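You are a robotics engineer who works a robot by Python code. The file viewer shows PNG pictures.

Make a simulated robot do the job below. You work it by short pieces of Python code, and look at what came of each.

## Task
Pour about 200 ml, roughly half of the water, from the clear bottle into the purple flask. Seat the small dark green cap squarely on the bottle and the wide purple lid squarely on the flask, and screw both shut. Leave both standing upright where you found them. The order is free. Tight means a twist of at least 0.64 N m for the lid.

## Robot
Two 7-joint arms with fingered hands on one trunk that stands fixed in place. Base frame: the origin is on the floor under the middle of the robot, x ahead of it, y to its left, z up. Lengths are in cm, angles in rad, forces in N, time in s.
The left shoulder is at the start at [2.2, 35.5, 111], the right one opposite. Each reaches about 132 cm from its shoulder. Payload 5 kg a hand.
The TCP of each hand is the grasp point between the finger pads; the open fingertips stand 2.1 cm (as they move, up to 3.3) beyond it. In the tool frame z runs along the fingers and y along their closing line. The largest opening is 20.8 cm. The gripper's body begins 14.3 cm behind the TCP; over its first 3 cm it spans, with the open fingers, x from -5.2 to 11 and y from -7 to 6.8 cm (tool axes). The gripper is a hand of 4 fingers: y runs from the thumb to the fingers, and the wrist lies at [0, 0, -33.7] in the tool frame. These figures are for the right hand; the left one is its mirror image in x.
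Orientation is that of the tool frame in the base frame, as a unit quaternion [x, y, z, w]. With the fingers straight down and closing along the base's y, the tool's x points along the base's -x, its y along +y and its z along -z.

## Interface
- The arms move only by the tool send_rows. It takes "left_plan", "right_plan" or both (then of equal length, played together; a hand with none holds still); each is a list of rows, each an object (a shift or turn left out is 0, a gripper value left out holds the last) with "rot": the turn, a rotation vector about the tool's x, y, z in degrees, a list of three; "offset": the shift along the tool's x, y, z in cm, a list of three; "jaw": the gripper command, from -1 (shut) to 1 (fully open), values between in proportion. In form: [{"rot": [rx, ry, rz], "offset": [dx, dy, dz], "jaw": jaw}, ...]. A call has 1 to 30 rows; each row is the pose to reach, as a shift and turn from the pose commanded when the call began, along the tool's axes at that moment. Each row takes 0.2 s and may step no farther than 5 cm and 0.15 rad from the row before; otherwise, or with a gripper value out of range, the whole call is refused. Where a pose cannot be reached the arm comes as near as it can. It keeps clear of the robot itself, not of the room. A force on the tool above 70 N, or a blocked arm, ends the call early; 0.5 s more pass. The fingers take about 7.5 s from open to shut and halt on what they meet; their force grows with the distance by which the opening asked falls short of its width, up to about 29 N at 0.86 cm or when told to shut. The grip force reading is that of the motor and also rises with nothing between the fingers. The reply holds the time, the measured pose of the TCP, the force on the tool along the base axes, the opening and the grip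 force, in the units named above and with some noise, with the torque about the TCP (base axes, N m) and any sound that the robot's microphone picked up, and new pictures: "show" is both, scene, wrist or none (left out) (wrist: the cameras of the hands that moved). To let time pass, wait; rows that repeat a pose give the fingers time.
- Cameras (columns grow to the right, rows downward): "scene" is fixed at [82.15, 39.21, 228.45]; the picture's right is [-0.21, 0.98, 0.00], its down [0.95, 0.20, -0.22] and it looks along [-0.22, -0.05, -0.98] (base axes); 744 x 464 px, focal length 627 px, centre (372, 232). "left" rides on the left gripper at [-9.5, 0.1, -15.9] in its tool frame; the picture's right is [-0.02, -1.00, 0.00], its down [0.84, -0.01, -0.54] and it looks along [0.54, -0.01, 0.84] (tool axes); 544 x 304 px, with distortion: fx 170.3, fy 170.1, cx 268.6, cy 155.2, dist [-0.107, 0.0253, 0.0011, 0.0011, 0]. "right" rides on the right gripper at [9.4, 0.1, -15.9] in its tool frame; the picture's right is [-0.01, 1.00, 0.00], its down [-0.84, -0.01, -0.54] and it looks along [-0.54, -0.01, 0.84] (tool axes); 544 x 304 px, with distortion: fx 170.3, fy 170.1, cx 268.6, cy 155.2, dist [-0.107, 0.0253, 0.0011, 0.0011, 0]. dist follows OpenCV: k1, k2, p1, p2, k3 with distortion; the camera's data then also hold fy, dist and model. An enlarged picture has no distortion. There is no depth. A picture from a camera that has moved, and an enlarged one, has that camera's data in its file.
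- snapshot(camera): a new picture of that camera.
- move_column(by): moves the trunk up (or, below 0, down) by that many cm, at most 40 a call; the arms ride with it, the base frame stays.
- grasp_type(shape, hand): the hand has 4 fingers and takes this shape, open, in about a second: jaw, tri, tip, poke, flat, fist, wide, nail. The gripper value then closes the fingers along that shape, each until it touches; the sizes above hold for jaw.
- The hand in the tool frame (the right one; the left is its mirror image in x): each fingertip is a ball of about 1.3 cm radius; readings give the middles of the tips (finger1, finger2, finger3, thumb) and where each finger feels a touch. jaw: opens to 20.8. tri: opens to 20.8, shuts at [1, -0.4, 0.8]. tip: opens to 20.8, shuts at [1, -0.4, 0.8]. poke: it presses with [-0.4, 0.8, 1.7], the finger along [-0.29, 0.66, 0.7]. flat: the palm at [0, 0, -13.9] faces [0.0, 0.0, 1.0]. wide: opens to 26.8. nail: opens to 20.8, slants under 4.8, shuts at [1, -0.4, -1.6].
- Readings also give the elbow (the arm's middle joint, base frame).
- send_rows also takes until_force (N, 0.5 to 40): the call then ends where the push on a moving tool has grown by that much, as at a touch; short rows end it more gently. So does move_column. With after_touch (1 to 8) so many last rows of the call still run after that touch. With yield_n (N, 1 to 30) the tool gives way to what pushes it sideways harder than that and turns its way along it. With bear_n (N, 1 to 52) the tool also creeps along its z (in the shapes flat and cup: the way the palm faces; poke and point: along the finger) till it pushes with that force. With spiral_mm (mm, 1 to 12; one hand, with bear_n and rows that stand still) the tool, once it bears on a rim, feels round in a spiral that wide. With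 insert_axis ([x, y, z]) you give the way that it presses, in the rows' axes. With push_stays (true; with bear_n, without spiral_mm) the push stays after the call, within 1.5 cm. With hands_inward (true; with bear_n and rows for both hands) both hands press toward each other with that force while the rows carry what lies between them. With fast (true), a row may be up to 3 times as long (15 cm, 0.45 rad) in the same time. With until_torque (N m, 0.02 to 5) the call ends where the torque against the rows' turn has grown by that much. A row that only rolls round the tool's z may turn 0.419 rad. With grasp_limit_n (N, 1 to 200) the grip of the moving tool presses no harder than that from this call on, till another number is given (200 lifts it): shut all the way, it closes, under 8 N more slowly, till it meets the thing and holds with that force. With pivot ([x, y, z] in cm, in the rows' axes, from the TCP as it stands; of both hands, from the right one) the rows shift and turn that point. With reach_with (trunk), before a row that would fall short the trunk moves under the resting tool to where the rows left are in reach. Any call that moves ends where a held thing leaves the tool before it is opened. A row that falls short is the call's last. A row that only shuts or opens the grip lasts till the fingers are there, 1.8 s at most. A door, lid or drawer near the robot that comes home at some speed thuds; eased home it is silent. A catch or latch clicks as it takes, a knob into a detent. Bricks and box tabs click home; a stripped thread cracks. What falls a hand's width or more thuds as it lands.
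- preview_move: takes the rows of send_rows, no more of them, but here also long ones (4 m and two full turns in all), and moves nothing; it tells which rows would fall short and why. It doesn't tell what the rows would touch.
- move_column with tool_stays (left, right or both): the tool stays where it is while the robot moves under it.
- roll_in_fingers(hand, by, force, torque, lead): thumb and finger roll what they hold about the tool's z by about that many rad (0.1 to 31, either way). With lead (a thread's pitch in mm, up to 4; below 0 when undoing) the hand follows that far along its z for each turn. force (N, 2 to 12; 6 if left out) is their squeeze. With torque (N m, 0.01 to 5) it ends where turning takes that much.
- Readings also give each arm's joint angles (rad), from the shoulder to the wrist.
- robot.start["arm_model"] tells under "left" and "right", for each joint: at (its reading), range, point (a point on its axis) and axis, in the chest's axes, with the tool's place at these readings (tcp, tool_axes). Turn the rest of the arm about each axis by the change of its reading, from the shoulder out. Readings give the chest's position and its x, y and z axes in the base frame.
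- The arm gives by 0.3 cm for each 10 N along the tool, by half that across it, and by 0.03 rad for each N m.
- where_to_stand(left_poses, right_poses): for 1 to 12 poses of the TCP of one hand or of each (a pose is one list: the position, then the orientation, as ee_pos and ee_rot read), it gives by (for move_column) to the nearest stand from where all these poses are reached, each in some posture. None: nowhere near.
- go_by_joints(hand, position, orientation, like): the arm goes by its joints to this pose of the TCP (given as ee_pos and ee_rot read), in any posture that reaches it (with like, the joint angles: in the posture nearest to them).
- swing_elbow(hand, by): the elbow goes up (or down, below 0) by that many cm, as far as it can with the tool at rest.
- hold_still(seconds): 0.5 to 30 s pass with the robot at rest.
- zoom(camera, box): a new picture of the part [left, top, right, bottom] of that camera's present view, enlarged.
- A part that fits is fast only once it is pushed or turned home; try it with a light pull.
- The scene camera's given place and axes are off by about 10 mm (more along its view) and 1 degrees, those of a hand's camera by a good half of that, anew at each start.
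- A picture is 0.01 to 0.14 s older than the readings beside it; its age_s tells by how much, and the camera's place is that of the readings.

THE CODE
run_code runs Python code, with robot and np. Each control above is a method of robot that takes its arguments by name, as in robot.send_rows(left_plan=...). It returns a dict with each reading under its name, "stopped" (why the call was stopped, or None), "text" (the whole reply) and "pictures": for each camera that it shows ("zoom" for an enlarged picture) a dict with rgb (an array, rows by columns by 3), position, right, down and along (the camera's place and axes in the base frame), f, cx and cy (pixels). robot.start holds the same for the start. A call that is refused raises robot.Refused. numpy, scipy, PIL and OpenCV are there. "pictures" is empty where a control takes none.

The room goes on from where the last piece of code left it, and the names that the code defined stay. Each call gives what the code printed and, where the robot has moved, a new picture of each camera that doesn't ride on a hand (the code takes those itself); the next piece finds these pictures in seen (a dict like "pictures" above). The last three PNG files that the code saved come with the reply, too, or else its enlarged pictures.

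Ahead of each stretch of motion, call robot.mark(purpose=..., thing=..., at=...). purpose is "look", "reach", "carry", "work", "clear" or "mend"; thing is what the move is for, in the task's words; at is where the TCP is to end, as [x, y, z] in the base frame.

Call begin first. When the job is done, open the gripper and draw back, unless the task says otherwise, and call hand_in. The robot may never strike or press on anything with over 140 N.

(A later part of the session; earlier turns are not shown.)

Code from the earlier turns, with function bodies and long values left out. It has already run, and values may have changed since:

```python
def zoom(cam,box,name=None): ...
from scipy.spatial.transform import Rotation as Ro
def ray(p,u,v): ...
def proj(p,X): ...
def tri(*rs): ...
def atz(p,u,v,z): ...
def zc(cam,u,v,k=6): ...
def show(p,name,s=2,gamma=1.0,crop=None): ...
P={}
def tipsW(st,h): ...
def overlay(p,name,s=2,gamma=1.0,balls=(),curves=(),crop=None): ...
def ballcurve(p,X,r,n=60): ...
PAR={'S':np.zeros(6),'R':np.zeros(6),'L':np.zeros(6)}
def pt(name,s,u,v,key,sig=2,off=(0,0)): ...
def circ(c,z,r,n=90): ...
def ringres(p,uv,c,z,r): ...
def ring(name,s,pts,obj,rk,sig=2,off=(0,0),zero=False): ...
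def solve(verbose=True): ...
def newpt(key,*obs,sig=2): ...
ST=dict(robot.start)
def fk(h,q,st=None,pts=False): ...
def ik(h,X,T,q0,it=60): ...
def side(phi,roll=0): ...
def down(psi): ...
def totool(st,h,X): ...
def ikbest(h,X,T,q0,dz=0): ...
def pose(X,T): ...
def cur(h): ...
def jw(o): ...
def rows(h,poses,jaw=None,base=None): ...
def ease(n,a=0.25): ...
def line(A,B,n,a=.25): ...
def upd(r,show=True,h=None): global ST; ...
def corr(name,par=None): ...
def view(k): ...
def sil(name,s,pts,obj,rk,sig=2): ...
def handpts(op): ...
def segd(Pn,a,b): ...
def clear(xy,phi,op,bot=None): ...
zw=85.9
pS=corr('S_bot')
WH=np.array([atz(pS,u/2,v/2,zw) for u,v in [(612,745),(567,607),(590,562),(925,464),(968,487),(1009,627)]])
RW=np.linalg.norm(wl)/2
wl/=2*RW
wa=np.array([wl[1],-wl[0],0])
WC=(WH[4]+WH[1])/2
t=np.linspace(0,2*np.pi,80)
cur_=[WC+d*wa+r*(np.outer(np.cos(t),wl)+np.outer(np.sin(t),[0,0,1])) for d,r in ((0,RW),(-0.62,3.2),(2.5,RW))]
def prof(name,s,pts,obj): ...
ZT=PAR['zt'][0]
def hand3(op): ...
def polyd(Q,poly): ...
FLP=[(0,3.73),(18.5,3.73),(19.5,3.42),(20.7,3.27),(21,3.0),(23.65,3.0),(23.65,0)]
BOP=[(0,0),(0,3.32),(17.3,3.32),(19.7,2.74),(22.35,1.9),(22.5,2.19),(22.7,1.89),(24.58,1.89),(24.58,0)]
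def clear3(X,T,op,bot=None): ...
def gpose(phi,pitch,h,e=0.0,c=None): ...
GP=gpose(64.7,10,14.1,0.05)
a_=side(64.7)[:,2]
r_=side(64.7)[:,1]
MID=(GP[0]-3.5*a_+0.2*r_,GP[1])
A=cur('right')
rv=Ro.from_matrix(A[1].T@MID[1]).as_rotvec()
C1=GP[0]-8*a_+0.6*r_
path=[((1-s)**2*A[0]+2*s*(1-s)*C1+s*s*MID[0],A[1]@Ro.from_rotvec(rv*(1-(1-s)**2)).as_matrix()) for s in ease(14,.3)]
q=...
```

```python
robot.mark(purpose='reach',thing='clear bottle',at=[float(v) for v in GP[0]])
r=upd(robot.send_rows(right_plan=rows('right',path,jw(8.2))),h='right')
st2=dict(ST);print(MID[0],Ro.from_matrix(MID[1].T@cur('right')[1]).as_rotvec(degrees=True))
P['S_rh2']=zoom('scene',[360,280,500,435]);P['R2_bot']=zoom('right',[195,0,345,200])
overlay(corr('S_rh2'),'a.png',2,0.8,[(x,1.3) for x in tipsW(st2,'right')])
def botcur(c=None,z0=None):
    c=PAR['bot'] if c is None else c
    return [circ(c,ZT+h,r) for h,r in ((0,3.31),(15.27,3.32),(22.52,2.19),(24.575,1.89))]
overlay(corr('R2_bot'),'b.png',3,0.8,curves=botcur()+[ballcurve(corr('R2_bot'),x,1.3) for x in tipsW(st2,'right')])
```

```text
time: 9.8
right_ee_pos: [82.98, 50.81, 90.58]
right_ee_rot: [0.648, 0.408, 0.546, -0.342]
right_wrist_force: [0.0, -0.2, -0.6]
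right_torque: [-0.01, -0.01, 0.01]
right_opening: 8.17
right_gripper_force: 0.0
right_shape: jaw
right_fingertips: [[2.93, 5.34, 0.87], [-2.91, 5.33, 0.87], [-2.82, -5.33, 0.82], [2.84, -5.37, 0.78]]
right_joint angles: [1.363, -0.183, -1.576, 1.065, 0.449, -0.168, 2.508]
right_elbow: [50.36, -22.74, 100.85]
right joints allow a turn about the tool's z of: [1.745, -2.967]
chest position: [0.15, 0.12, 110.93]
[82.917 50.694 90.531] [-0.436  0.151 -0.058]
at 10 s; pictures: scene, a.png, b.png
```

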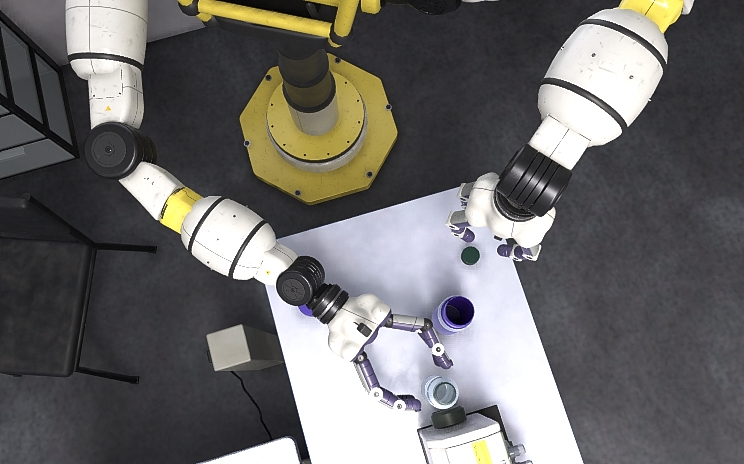

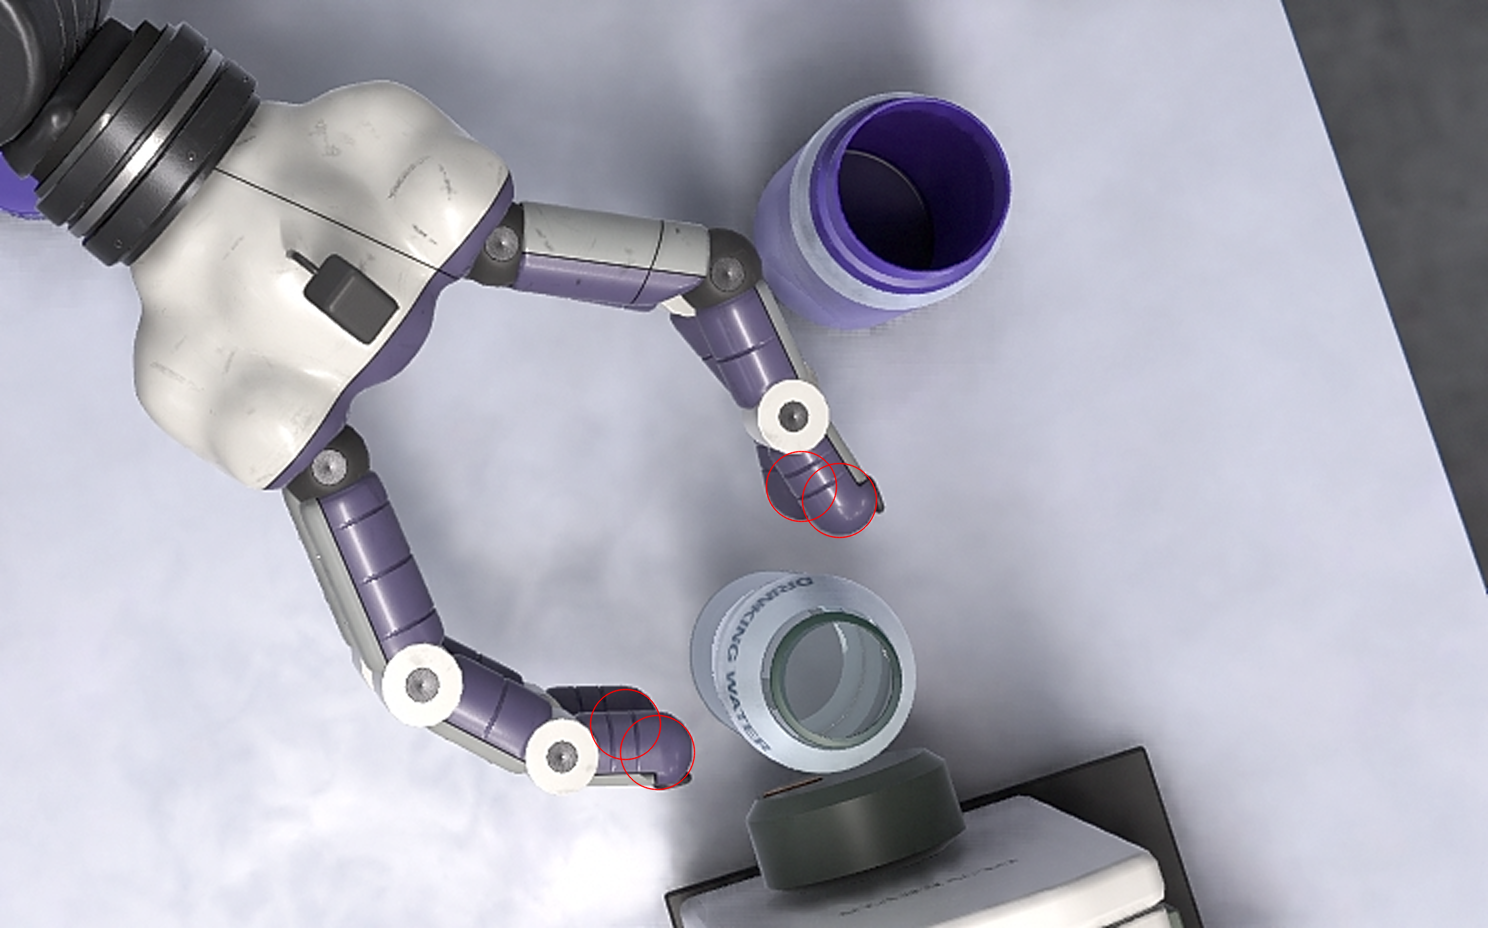

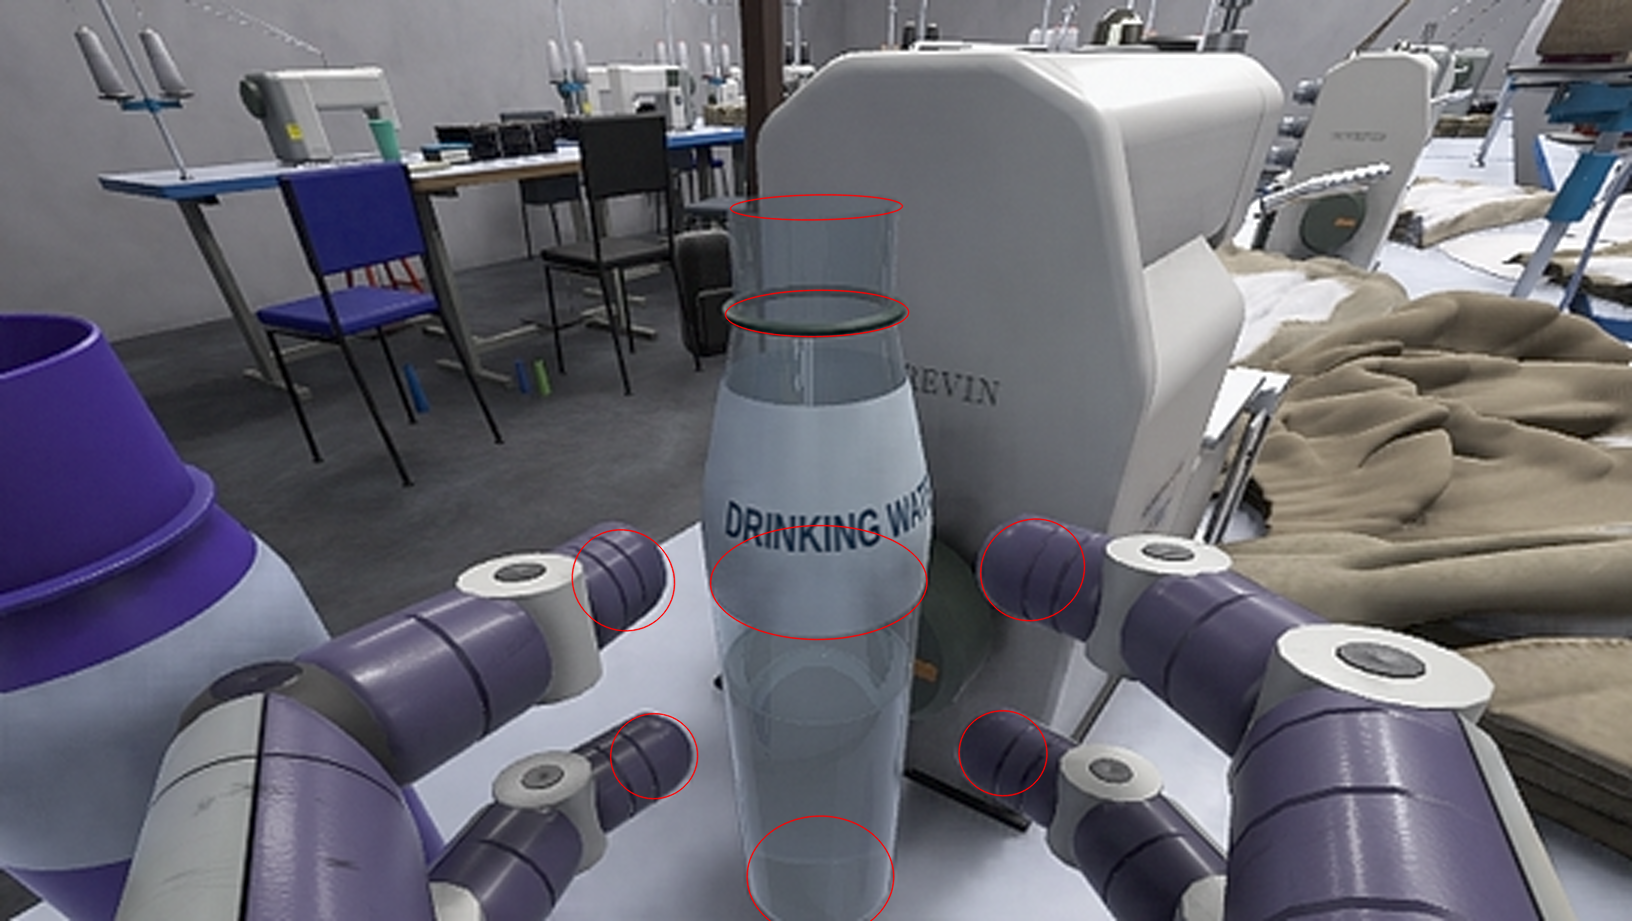

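```python
r=upd(robot.send_rows(right_plan=rows('right',line(cur('right'),GP,8,.3)),until_force=4),h='right')
print(cur('right')[0]-GP[0],clear3(*cur('right'),8.1))
if r['stopped'] is None and np.linalg.norm(cur('right')[0]-GP[0])<0.3:
    r=upd(robot.send_rows(right_plan=[{'jaw':-1}]*2,grasp_limit_n=22),h='right')
st3=dict(ST)
P['S_rh3']=zoom('scene',[360,280,500,435]);P['R3_bot']=zoom('right',[195,0,345,220])
overlay(corr('S_rh3'),'a.png',2,0.8,[(x,1.3) for x in tipsW(st3,'right')],curves=botcur()[2:]+[circ(PAR['fl'],ZT+23.65,2.98)])
overlay(corr('R3_bot'),'b.png',3,0.8,curves=botcur())
```

```text
time: 11.9
right_ee_pos: [84.09, 53.9, 90.35]
right_ee_rot: [0.649, 0.409, 0.541, -0.345]
right_wrist_force: [0.6, -0.8, -0.3]
right_torque: [0.02, -0.01, 0.02]
right_opening: 8.17
right_gripper_force: 0.1
right_shape: jaw
right_fingertips: [[2.93, 5.34, 0.87], [-2.91, 5.33, 0.87], [-2.82, -5.33, 0.82], [2.84, -5.37, 0.78]]
right_joint angles: [1.417, -0.274, -1.662, 0.906, 0.541, -0.075, 2.522]
right_elbow: [49.47, -18.4, 102.6]
right joints allow a turn about the tool's z of: [1.745, -0.175]
chest position: [0.15, 0.12, 110.93]
[-0.142 -0.044 -0.181] [0.53 0.61 0.84 0.44]
time: 13.5
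right_ee_pos: [84.09, 53.9, 90.33]
right_ee_rot: [0.648, 0.41, 0.541, -0.346]
right_wrist_force: [0.3, 0.9, 0.4]
right_mean force: [0.1, 0.11, 0.22]
right_torque: [0.02, -0.01, 0.03]
right_opening: 5.82
right_gripper_force: 22.4
right_shape: jaw
right_fingertips: [[2.85, 4.24, 0.84], [-3.02, 4.24, 0.84], [-2.85, -4.0, 0.76], [2.89, -4.14, 0.81]]
right_touch: [[2.91, 3.22, 0.77], [-2.86, 3.34, 0.89], [-2.88, -2.94, 0.87], [2.91, -3.25, 0.77]]
right_joint angles: [1.415, -0.274, -1.66, 0.908, 0.539, -0.077, 2.52]
right_elbow: [49.48, -18.05, 102.79]
right joints allow a turn about the tool's z of: [1.745, -0.175]
chest position: [0.15, 0.11, 110.93]
at 14 s; pictures: scene, a.png, b.png
```

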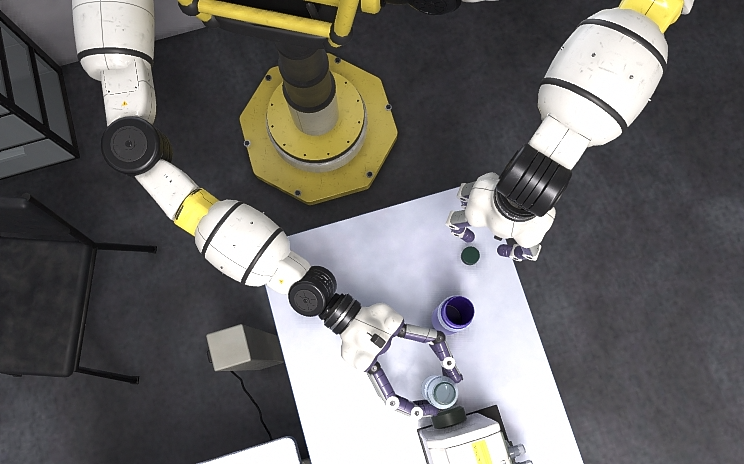

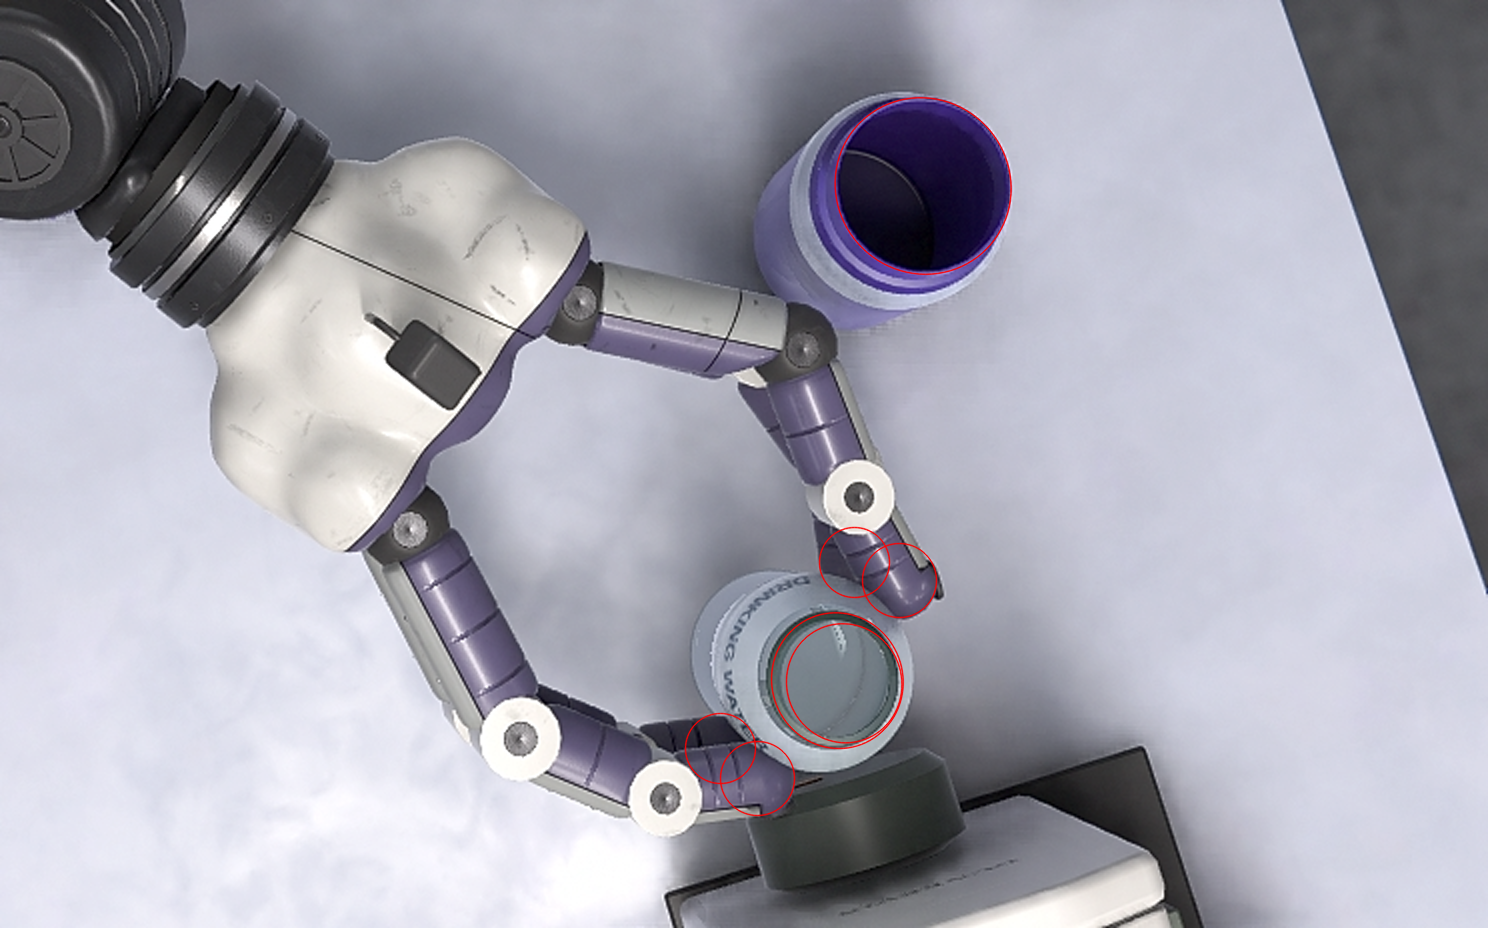

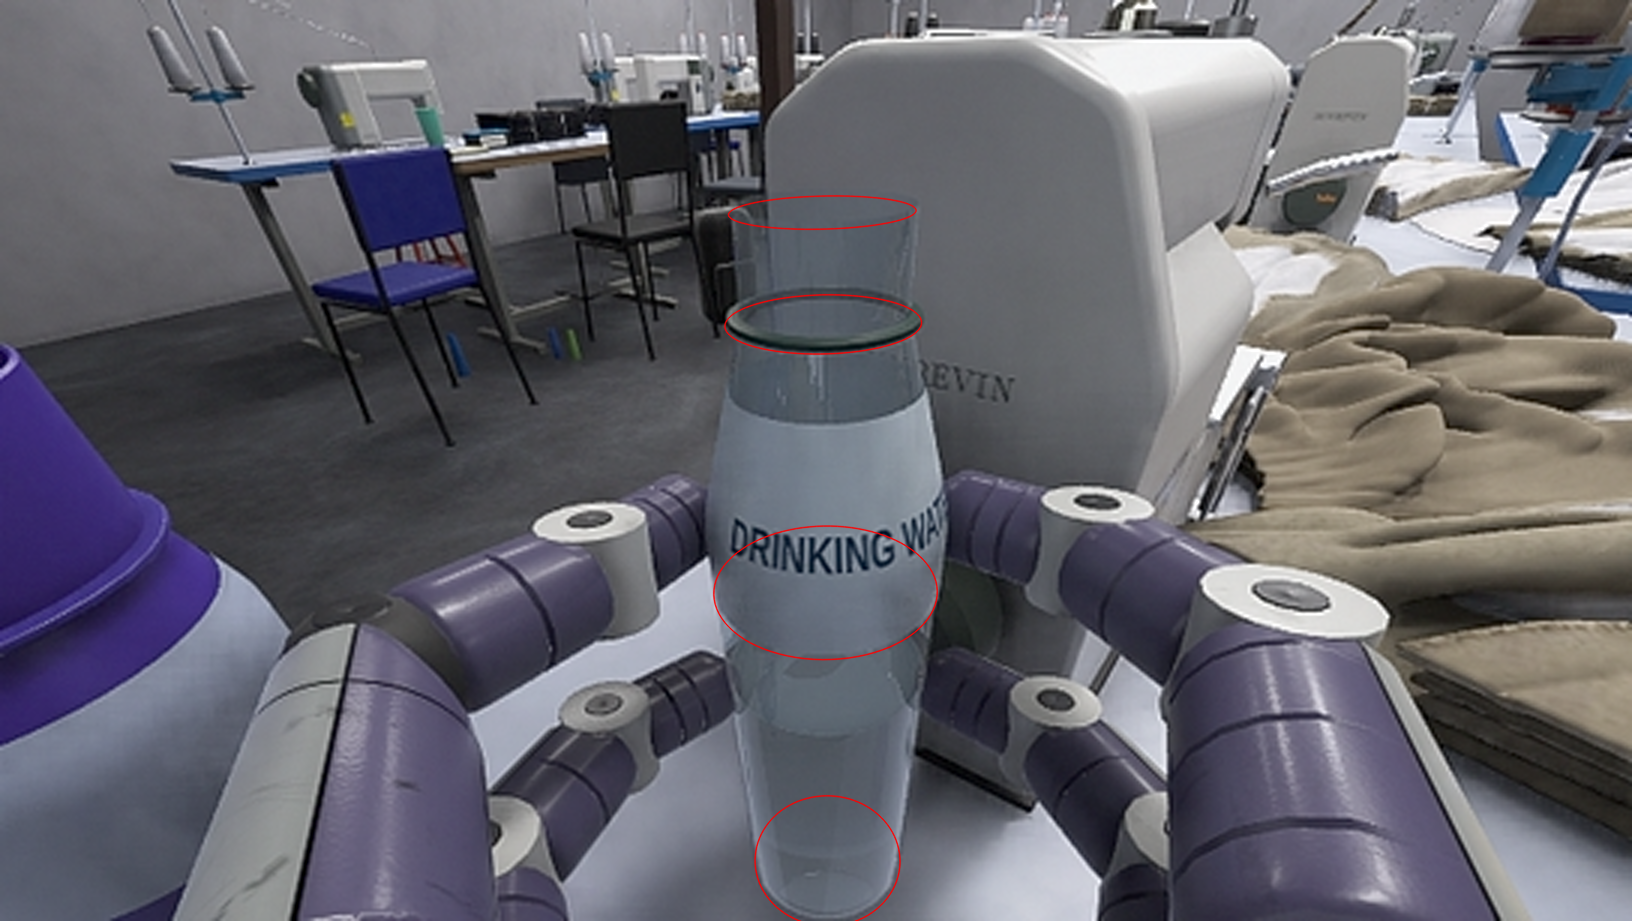

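```python
P['R3_w']=zoom('right',[232,130,310,215])
overlay(corr('R3_w'),'a.png',3,0.7,curves=[circ(PAR['bot'],ZT+11.76,3.19)[48:58]])
def cap_vol(tilt,wall=0.12,base=0.3):
    hs=np.linspace(base,24.575,1500);r=np.interp(hs,[0,17,17.55,18.45,19.73,21,22.35,24.6],[3.32,3.32,3.26,3.07,2.71,2.33,1.9,1.89])-wall
    t=np.radians(tilt);lip=24.575*np.cos(t)-r[-1]*np.sin(t)
    u=np.clip((lip-hs*np.cos(t))/np.sin(t)/r,-1,1)
    return np.trapezoid(r*r*(np.arccos(-u)+u*np.sqrt(1-u*u)),hs) if hasattr(np,'trapezoid') else np.trapz(r*r*(np.arccos(-u)+u*np.sqrt(1-u*u)),hs)
print(np.pi*3.2**2*(11.76-.3))
for t in range(66,92,1): print(t,round(cap_vol(t)),end='; ')
```

```text
368.66715453582367
66 601; 67 596; 68 589; 69 582; 70 574; 71 565; 72 556; 73 545; 74 532; 75 518; 76 502; 77 484; 78 462; 79 436; 80 408; 81 378; 82 347; 83 316; 84 284; 85 252; 86 220; 87 189; 88 159; 89 130; 90 102; 91 77;
at 14 s; pictures: a.png
```

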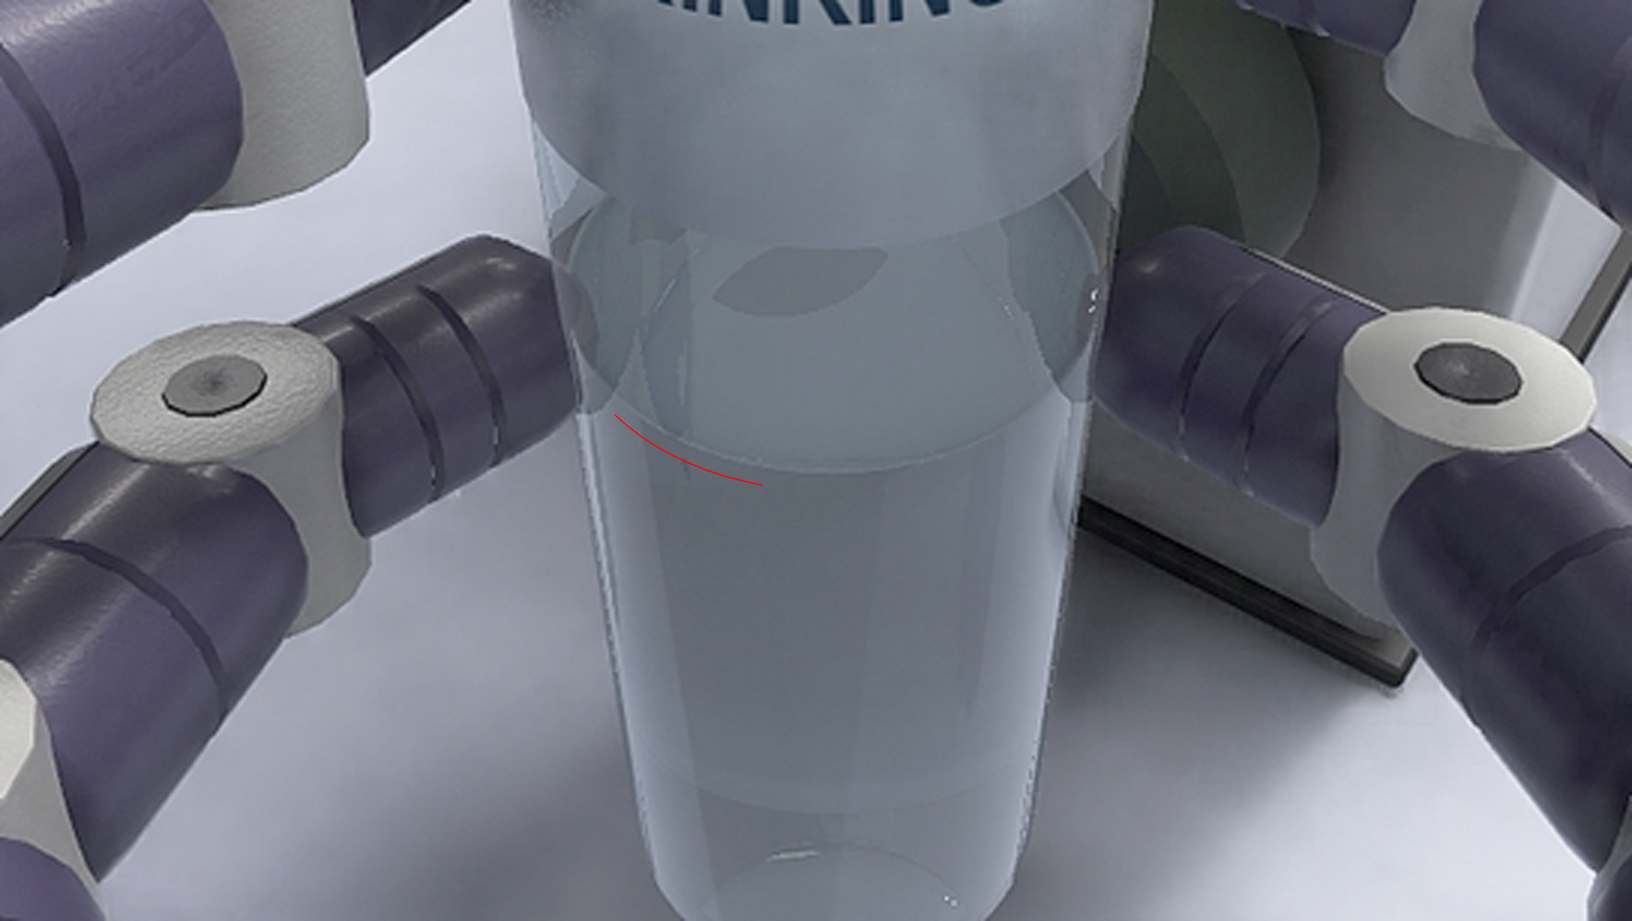

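```python
Xg,Tg=cur('right')
Tb0=side(64.7);Bt=Tg.T@(np.r_[PAR['bot']+[0,-0.05],ZT]-Xg);Rtb=Tg.T@Tb0   # bottle base and frame in tool
LIPb=np.array([24.575,-1.8,0])
def pourpose(tilt,phi=60,inset=1.0,up=1.9):
    Tb=side(phi,-tilt);lip=np.r_[PAR['fl'],ZT+23.65+up]+inset*side(phi)[:,1]
    T=Tb@Rtb.T;return lip-Tb@LIPb-T@Bt,T
def botpts(X,T):
    Tb=T@Rtb;B=X+T@Bt;t=np.linspace(0,2*np.pi,24);hs=np.r_[np.linspace(0,24.57,26),22.5]
    rr=np.interp(hs,*np.array(BOP[1:-1]).T)
    return np.concatenate([B+np.c_[h+0*t,r*np.cos(t),r*np.sin(t)]@Tb.T for h,r in zip(hs,rr)])
def botclear(X,T):
    W=botpts(X,T)
    cf=polyd(np.c_[W[:,2]-ZT,np.linalg.norm(W[:,:2]-PAR['fl'],axis=1)],FLP).min()
    D=W-WC;a=D@wa;cw=polyd(np.c_[a,np.linalg.norm(D-np.outer(a,wa),axis=1)],[(-.63,0),(-.63,3.82),(2.8,3.82),(2.8,29)]).min()
    return np.round([cf,cw],2)
def sm(x): x=np.clip(x,0,1);return x*x*(3-2*x)
def liftpath(A,B,u):
    rv=Ro.from_matrix(A[1].T@B[1]).as_rotvec()
    c1=A[0]+[-0.2,-1.0,8];c2=B[0]+[4,-0.5,1.5];s=sm(u)*0.5+0.5*sm(u*1.25)
    X=(1-s)**3*A[0]+3*s*(1-s)**2*c1+3*s*s*(1-s)*c2+s**3*B[0]
    return X,A[1]@Ro.from_rotvec(rv*sm((u-0.22)/0.78)).as_matrix()
PP=pourpose(74,up=2.3)
path=[liftpath((Xg,Tg),PP,(i+1)/28) for i in range(28)]
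q=np.array(ST['right_joint angles'])
for X,T in path:
    q,e=ik('right',X,T,q);print(X.round(1),round(np.degrees(np.arccos((T@Rtb)[2,0].clip(-1,1)))),clear3(X,T,5.8)[[0,2,3]],botclear(X,T),q.round(2))
print(robot.preview_move(right_plan=rows('right',path+[pourpose(82),pourpose(90)]))['text'])
print('cam',PP[0]+PP[1]@[9.4,0,-15.9])
```

```text
[84.1 53.9 90.4] 0 [0.9  0.75 0.61] [9.56 0.8 ] [ 1.41 -0.27 -1.66  0.91  0.54 -0.08  2.52]
[84.1 53.8 90.8] 0 [0.93 0.86 0.64] [9.55 0.83] [ 1.42 -0.27 -1.66  0.92  0.54 -0.08  2.52]
[84.1 53.8 91.3] 0 [1.05 1.07 0.76] [9.53 0.88] [ 1.43 -0.27 -1.66  0.93  0.55 -0.09  2.53]
[84.  53.6 91.9] 0 [1.28 1.44 1.04] [9.49 0.98] [ 1.44 -0.26 -1.66  0.94  0.55 -0.09  2.53]
[84.  53.4 92.7] 0 [1.46 1.96 1.52] [9.43 1.12] [ 1.45 -0.25 -1.66  0.95  0.56 -0.1   2.53]
[83.9 53.2 93.6] 0 [1.67 2.63 2.21] [9.34 1.32] [ 1.46 -0.24 -1.66  0.97  0.57 -0.11  2.54]
[83.7 52.9 94.5] 0 [1.83 3.44 3.07] [9.22 1.55] [ 1.48 -0.23 -1.66  0.99  0.57 -0.12  2.54]
[83.6 52.5 95.5] 1 [1.93 4.43 4.09] [9.09 1.74] [ 1.49 -0.22 -1.65  1.02  0.56 -0.14  2.53]
[83.4 52.  96.4] 3 [1.95 5.46 5.19] [8.99 1.87] [ 1.5  -0.21 -1.64  1.05  0.54 -0.17  2.52]
[83.1 51.6 97.3] 6 [2.05 5.96 5.96] [8.91 1.97] [ 1.5  -0.19 -1.63  1.08  0.51 -0.2   2.51]
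[82.8 51.  98.1] 9 [2.19 6.68 6.68] [8.86 2.06] [ 1.51 -0.18 -1.63  1.12  0.48 -0.23  2.49]
[82.4 50.5 98.9] 13 [2.34 7.57 7.57] [8.52 2.32] [ 1.52 -0.17 -1.62  1.16  0.44 -0.27  2.47]
[82.  50.  99.5] 17 [2.49 8.55 8.55] [8.16 2.69] [ 1.53 -0.15 -1.62  1.19  0.39 -0.31  2.45]
[ 81.6  49.5 100.1] 22 [2.57 9.56 9.56] [7.77 3.32] [ 1.54 -0.14 -1.62  1.23  0.35 -0.35  2.43]
[ 81.1  49.  100.5] 27 [ 2.59 10.55 10.55] [7.34 4.11] [ 1.55 -0.13 -1.63  1.26  0.3  -0.39  2.41]
[ 80.7  48.7 100.8] 32 [ 2.6  11.49 11.49] [6.87 4.98] [ 1.56 -0.13 -1.64  1.29  0.25 -0.43  2.39]
[ 80.2  48.3 101.1] 37 [ 2.62 12.25 11.94] [6.4  5.87] [ 1.57 -0.12 -1.65  1.32  0.2  -0.46  2.36]
[ 79.7  48.1 101.2] 42 [ 2.64 12.5  12.19] [5.84 5.94] [ 1.58 -0.12 -1.67  1.35  0.16 -0.5   2.34]
[ 79.3  47.9 101.2] 47 [ 2.66 12.69 12.38] [5.26 6.  ] [ 1.59 -0.12 -1.69  1.37  0.11 -0.53  2.31]
[ 78.9  47.8 101.2] 51 [ 2.67 12.82 12.51] [4.6  6.06] [ 1.6  -0.12 -1.7   1.38  0.07 -0.57  2.29]
[ 78.5  47.8 101.2] 56 [ 2.6 12.9 12.6] [4.   6.12] [ 1.6  -0.13 -1.72  1.4   0.03 -0.6   2.26]
[ 78.3  47.7 101.1] 60 [ 2.55 12.94 12.64] [3.41 6.13] [ 1.61 -0.13 -1.74  1.41 -0.   -0.62  2.24]
[ 78.1  47.7 101.1] 64 [ 2.58 12.96 12.65] [2.88 6.12] [ 1.62 -0.14 -1.76  1.41 -0.03 -0.64  2.22]
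[ 77.9  47.7 101.1] 67 [ 2.62 12.97 12.66] [2.45 6.13] [ 1.63 -0.15 -1.78  1.42 -0.06 -0.66  2.2 ]
[ 77.8  47.8 101. ] 70 [ 2.65 12.99 12.67] [2.02 6.16] [ 1.64 -0.15 -1.79  1.42 -0.07 -0.68  2.18]
[ 77.7  47.8 101. ] 72 [ 2.66 13.   12.68] [1.67 6.19] [ 1.64 -0.15 -1.8   1.42 -0.09 -0.69  2.17]
[ 77.6  47.8 100.9] 74 [ 2.66 13.01 12.69] [1.45 6.21] [ 1.64 -0.16 -1.81  1.42 -0.1  -0.7   2.16]
[ 77.6  47.8 100.9] 74 [ 2.66 13.02 12.7 ] [1.37 6.22] [ 1.65 -0.16 -1.81  1.42 -0.1  -0.7   2.16]
every row is in reach
right fingertips at the last pose, as now bent (base frame): [[75.9, 50.2, 107.8], [80.3, 46.5, 107.9], [80.3, 46.5, 99.6], [75.8, 50.2, 99.5]]
cam [ 60.563  41.425 104.355]
at 14 s; pictures: scene
```

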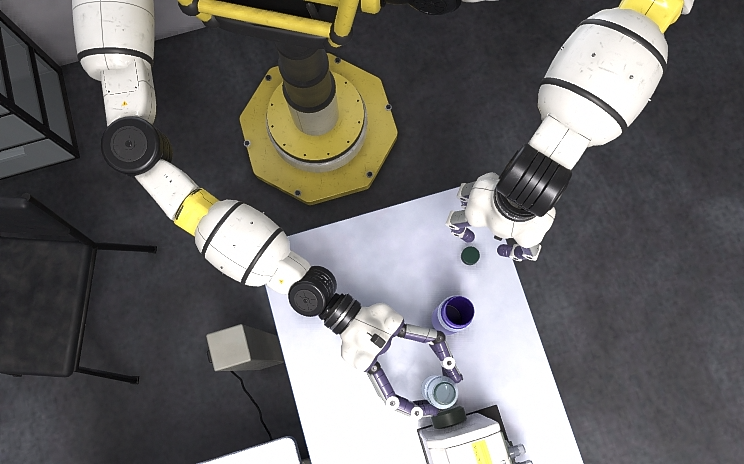

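```python
robot.mark(purpose='carry',thing='clear bottle',at=[float(v) for v in PP[0]])
r=upd(robot.send_rows(right_plan=rows('right',path)),h='right')
st4=dict(ST)
def botrings(X,T,rs=((0,3.31),(15.27,3.32),(22.52,2.19),(24.575,1.89))):
    Tb=T@Rtb;B=X+T@Bt;t=np.linspace(0,2*np.pi,60)
    return [B+np.c_[h+0*t,r*np.cos(t),r*np.sin(t)]@Tb.T for h,r in rs]
def flrim(): return [circ(PAR['fl'],ZT+23.65,2.98)]
P['S_4']=zoom('scene',[360,280,500,435]);P['R4_bot']=zoom('right',[195,0,345,220]);P['L4']=zoom('left',[215,185,315,270])
overlay(corr('S_4'),'a.png',2,0.8,curves=botrings(*cur('right'))+flrim())
overlay(corr('R4_bot'),'b.png',3,0.8,curves=botrings(*cur('right'))+flrim())
overlay(corr('L4'),'c.png',3,0.8,curves=botrings(*cur('right'))+flrim())
```

```text
time: 19.6
right_ee_pos: [77.62, 47.78, 101.08]
right_ee_rot: [0.34, 0.64, 0.674, 0.14]
right_wrist_force: [-0.3, -0.7, -4.7]
right_torque: [0.11, 0.21, -0.01]
right_opening: 5.82
right_gripper_force: 21.9
right_shape: jaw
right_fingertips: [[2.85, 4.24, 0.84], [-3.02, 4.24, 0.84], [-2.85, -4.0, 0.76], [3.05, -4.02, 0.78]]
right_touch: [[2.87, 3.18, 0.72], [-2.94, 3.26, 0.91], [-2.87, -3.07, 0.92], [2.86, -3.18, 0.77]]
right_joint angles: [1.655, -0.157, -1.82, 1.424, -0.101, -0.695, 2.178]
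right_elbow: [51.99, -23.96, 113.78]
right joints allow a turn about the tool's z of: [2.269, -0.698]
chest position: [0.24, -0.01, 110.83]
at 21 s; pictures: scene, a.png, b.png, c.png
```

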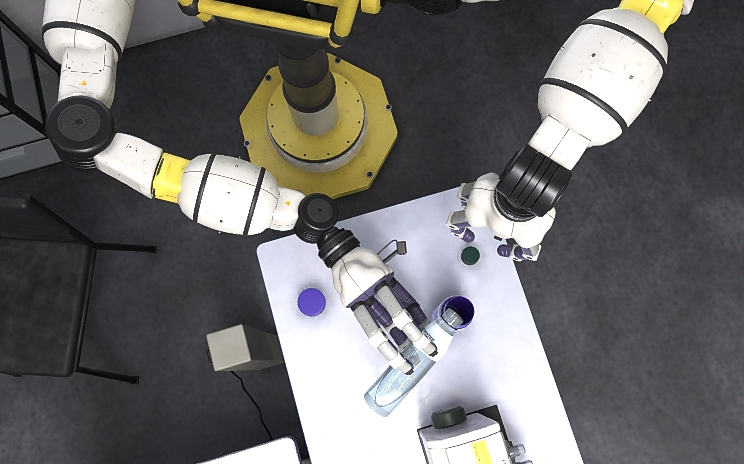

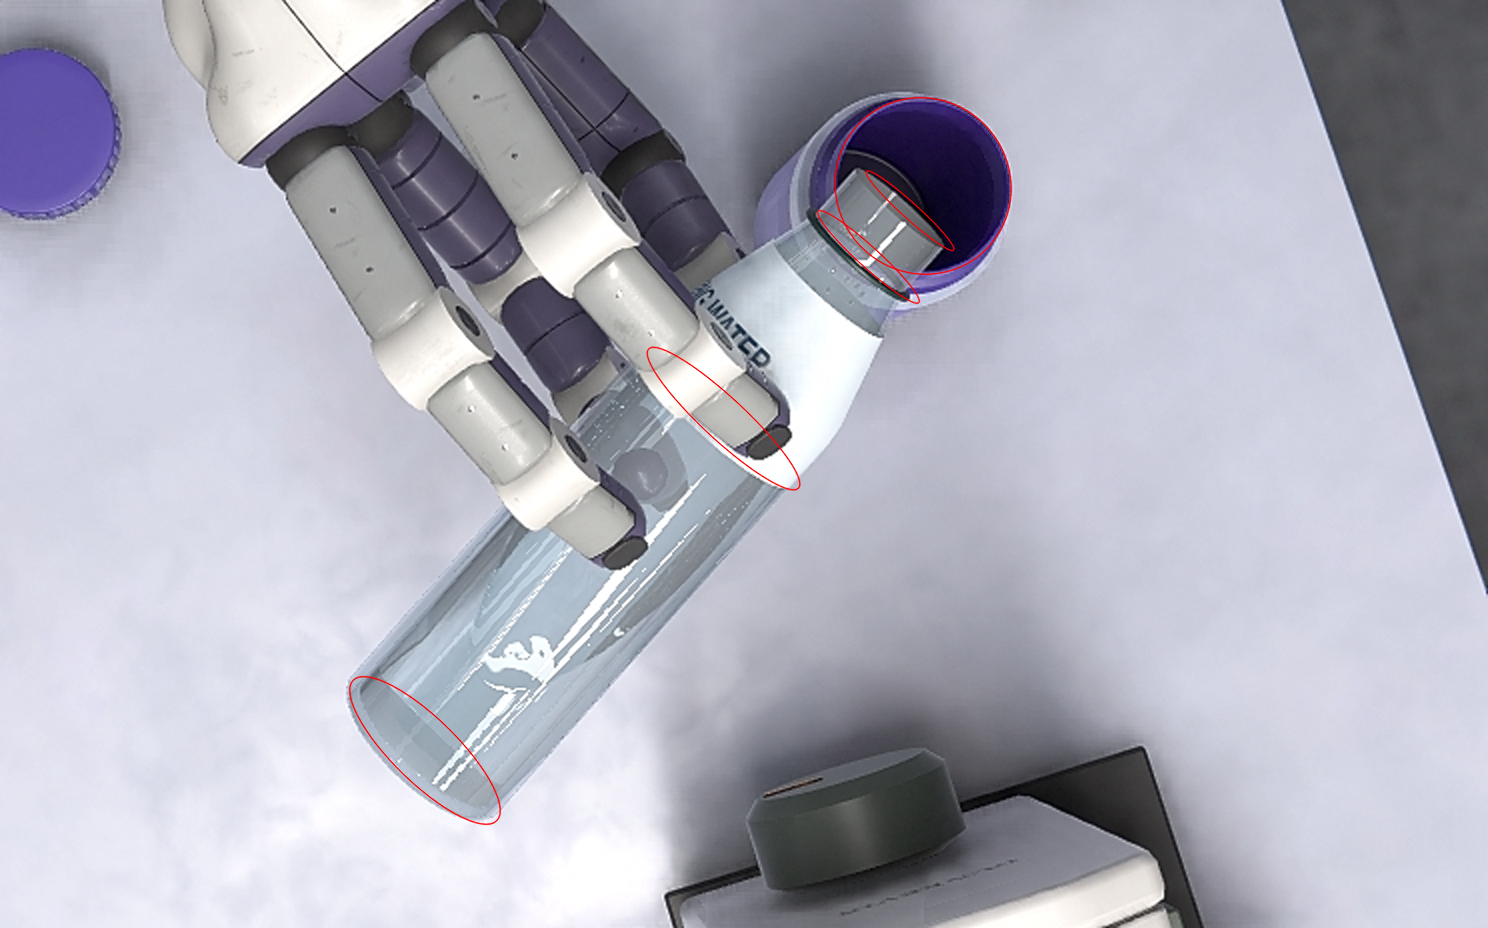

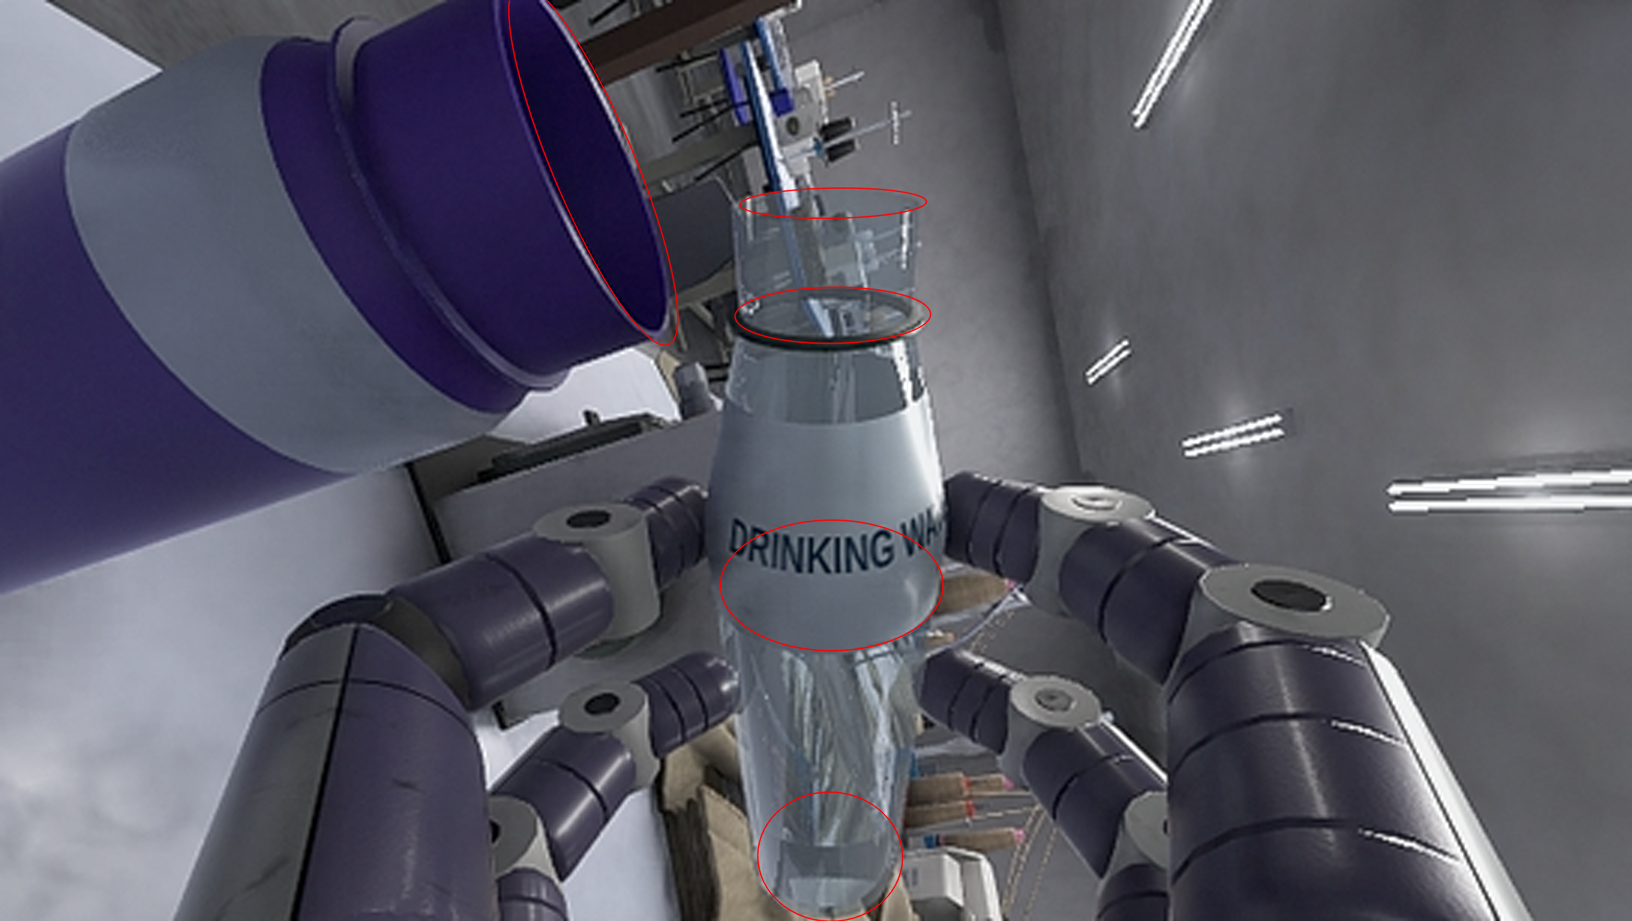

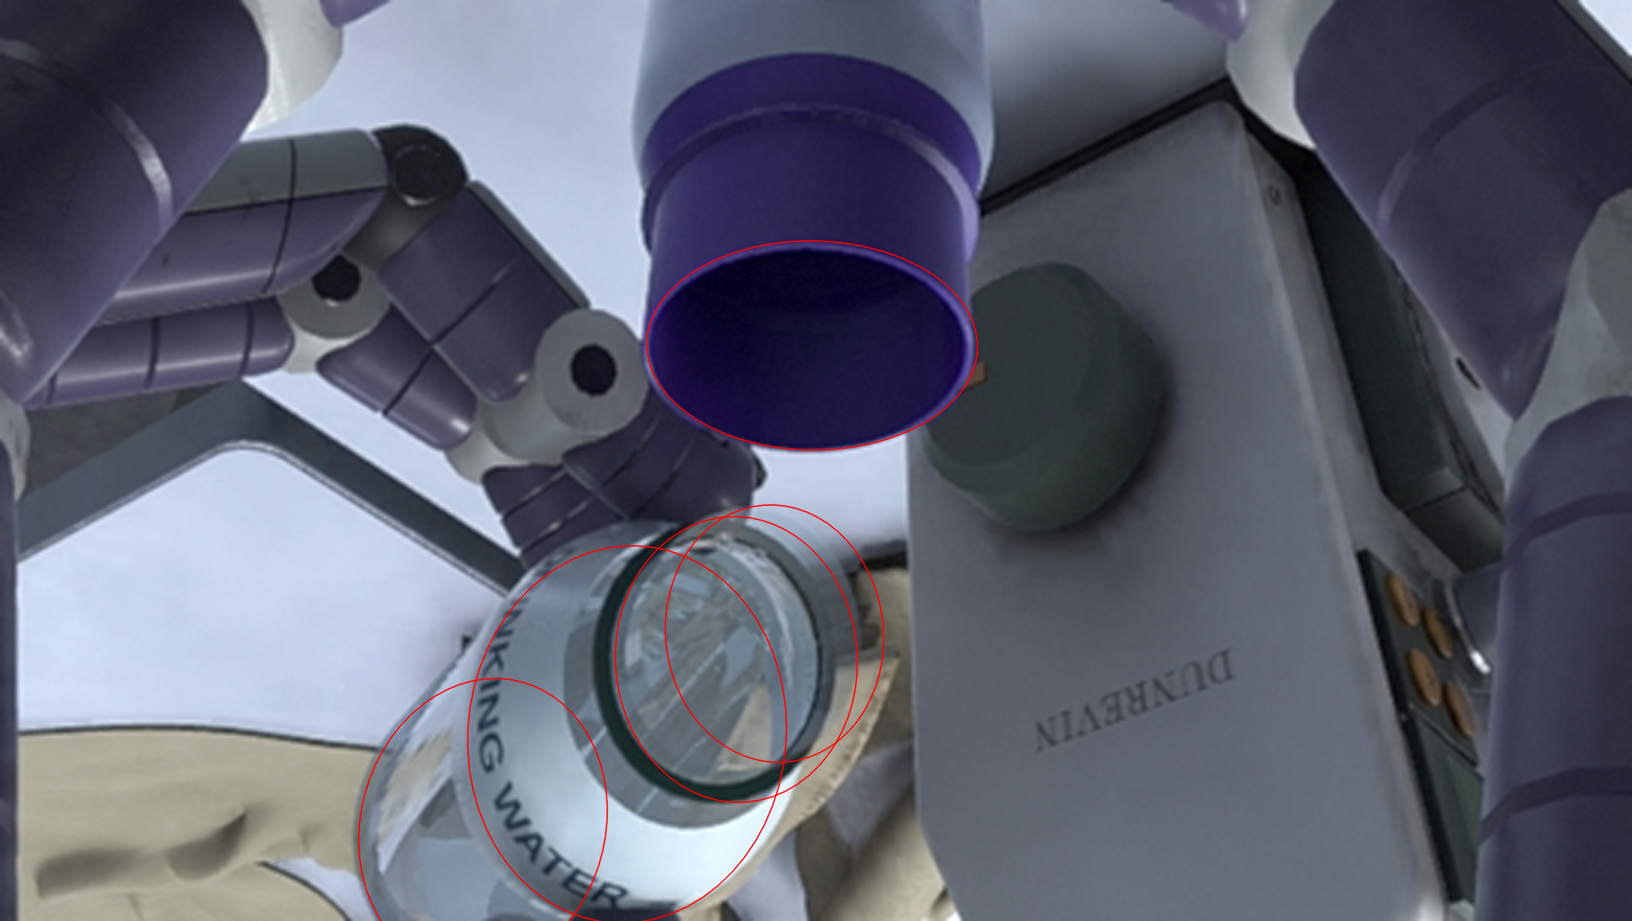

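```python
def tilt_now(): return np.degrees(np.arccos((cur('right')[1]@Rtb)[2,0]))
def pp(t):
    X,T=pourpose(t,up=np.interp(t,[74,81,88],[2.3,1.6,1.4]));return X+side(60)[:,2]*np.interp(t,[74,80],[0,.3]),T
robot.mark(purpose='work',thing='water from the clear bottle into the purple flask',at=[float(v) for v in pp(87.5)[0]])
r=upd(robot.hold_still(seconds=2.5),False);W0=r['right_mean force'];print(W0,r['right_torque'],tilt_now())
ts=list(np.linspace(74,80,9)[1:])+list(np.linspace(80,84.5,16)[1:])
r=upd(robot.send_rows(right_plan=rows('right',[pp(t) for t in ts],base=pp(74))),h='right');print(tilt_now())
P['R5']=zoom('right',[215,0,315,90]);P['L5']=zoom('left',[215,185,315,270]);P['S_5']=zoom('scene',[360,280,500,435])
r=upd(robot.hold_still(seconds=2),False);print(r['right_mean force'],r['right_torque'],r['time'])
show(P['S_5'],'a.png',2,0.8);show(P['R5'],'b.png',2.5,0.8);show(P['L5'],'c.png',2.5,0.8)
```

```text
[-0.06, -0.09, -3.89] [0.14, 0.25, 0.01] 73.97136703321205
time: 28.9
right_ee_pos: [77.78, 47.98, 102.18]
right_ee_rot: [0.277, 0.658, 0.668, 0.208]
right_wrist_force: [0.3, -0.7, -4.6]
right_torque: [0.08, 0.13, 0.02]
right_opening: 5.82
right_gripper_force: 22.1
right_shape: jaw
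right_fingertips: [[2.85, 4.24, 0.84], [-3.02, 4.24, 0.84], [-2.85, -4.0, 0.76], [3.05, -4.02, 0.78]]
right_touch: [[2.85, 3.16, 0.78], [-2.9, 3.34, 1.03], [-2.96, -3.13, 0.87], [3.05, -3.18, 0.79]]
right_joint angles: [1.705, -0.182, -1.876, 1.414, -0.143, -0.723, 2.108]
right_elbow: [51.43, -23.0, 116.14]
right joints allow a turn about the tool's z of: [2.269, -0.524]
chest position: [0.23, 0.02, 111.08]
84.62329439336234
[-0.11, 0.01, -3.69] [0.05, 0.21, -0.02] 32.4
at 33 s; pictures: scene, a.png, b.png, c.png
```

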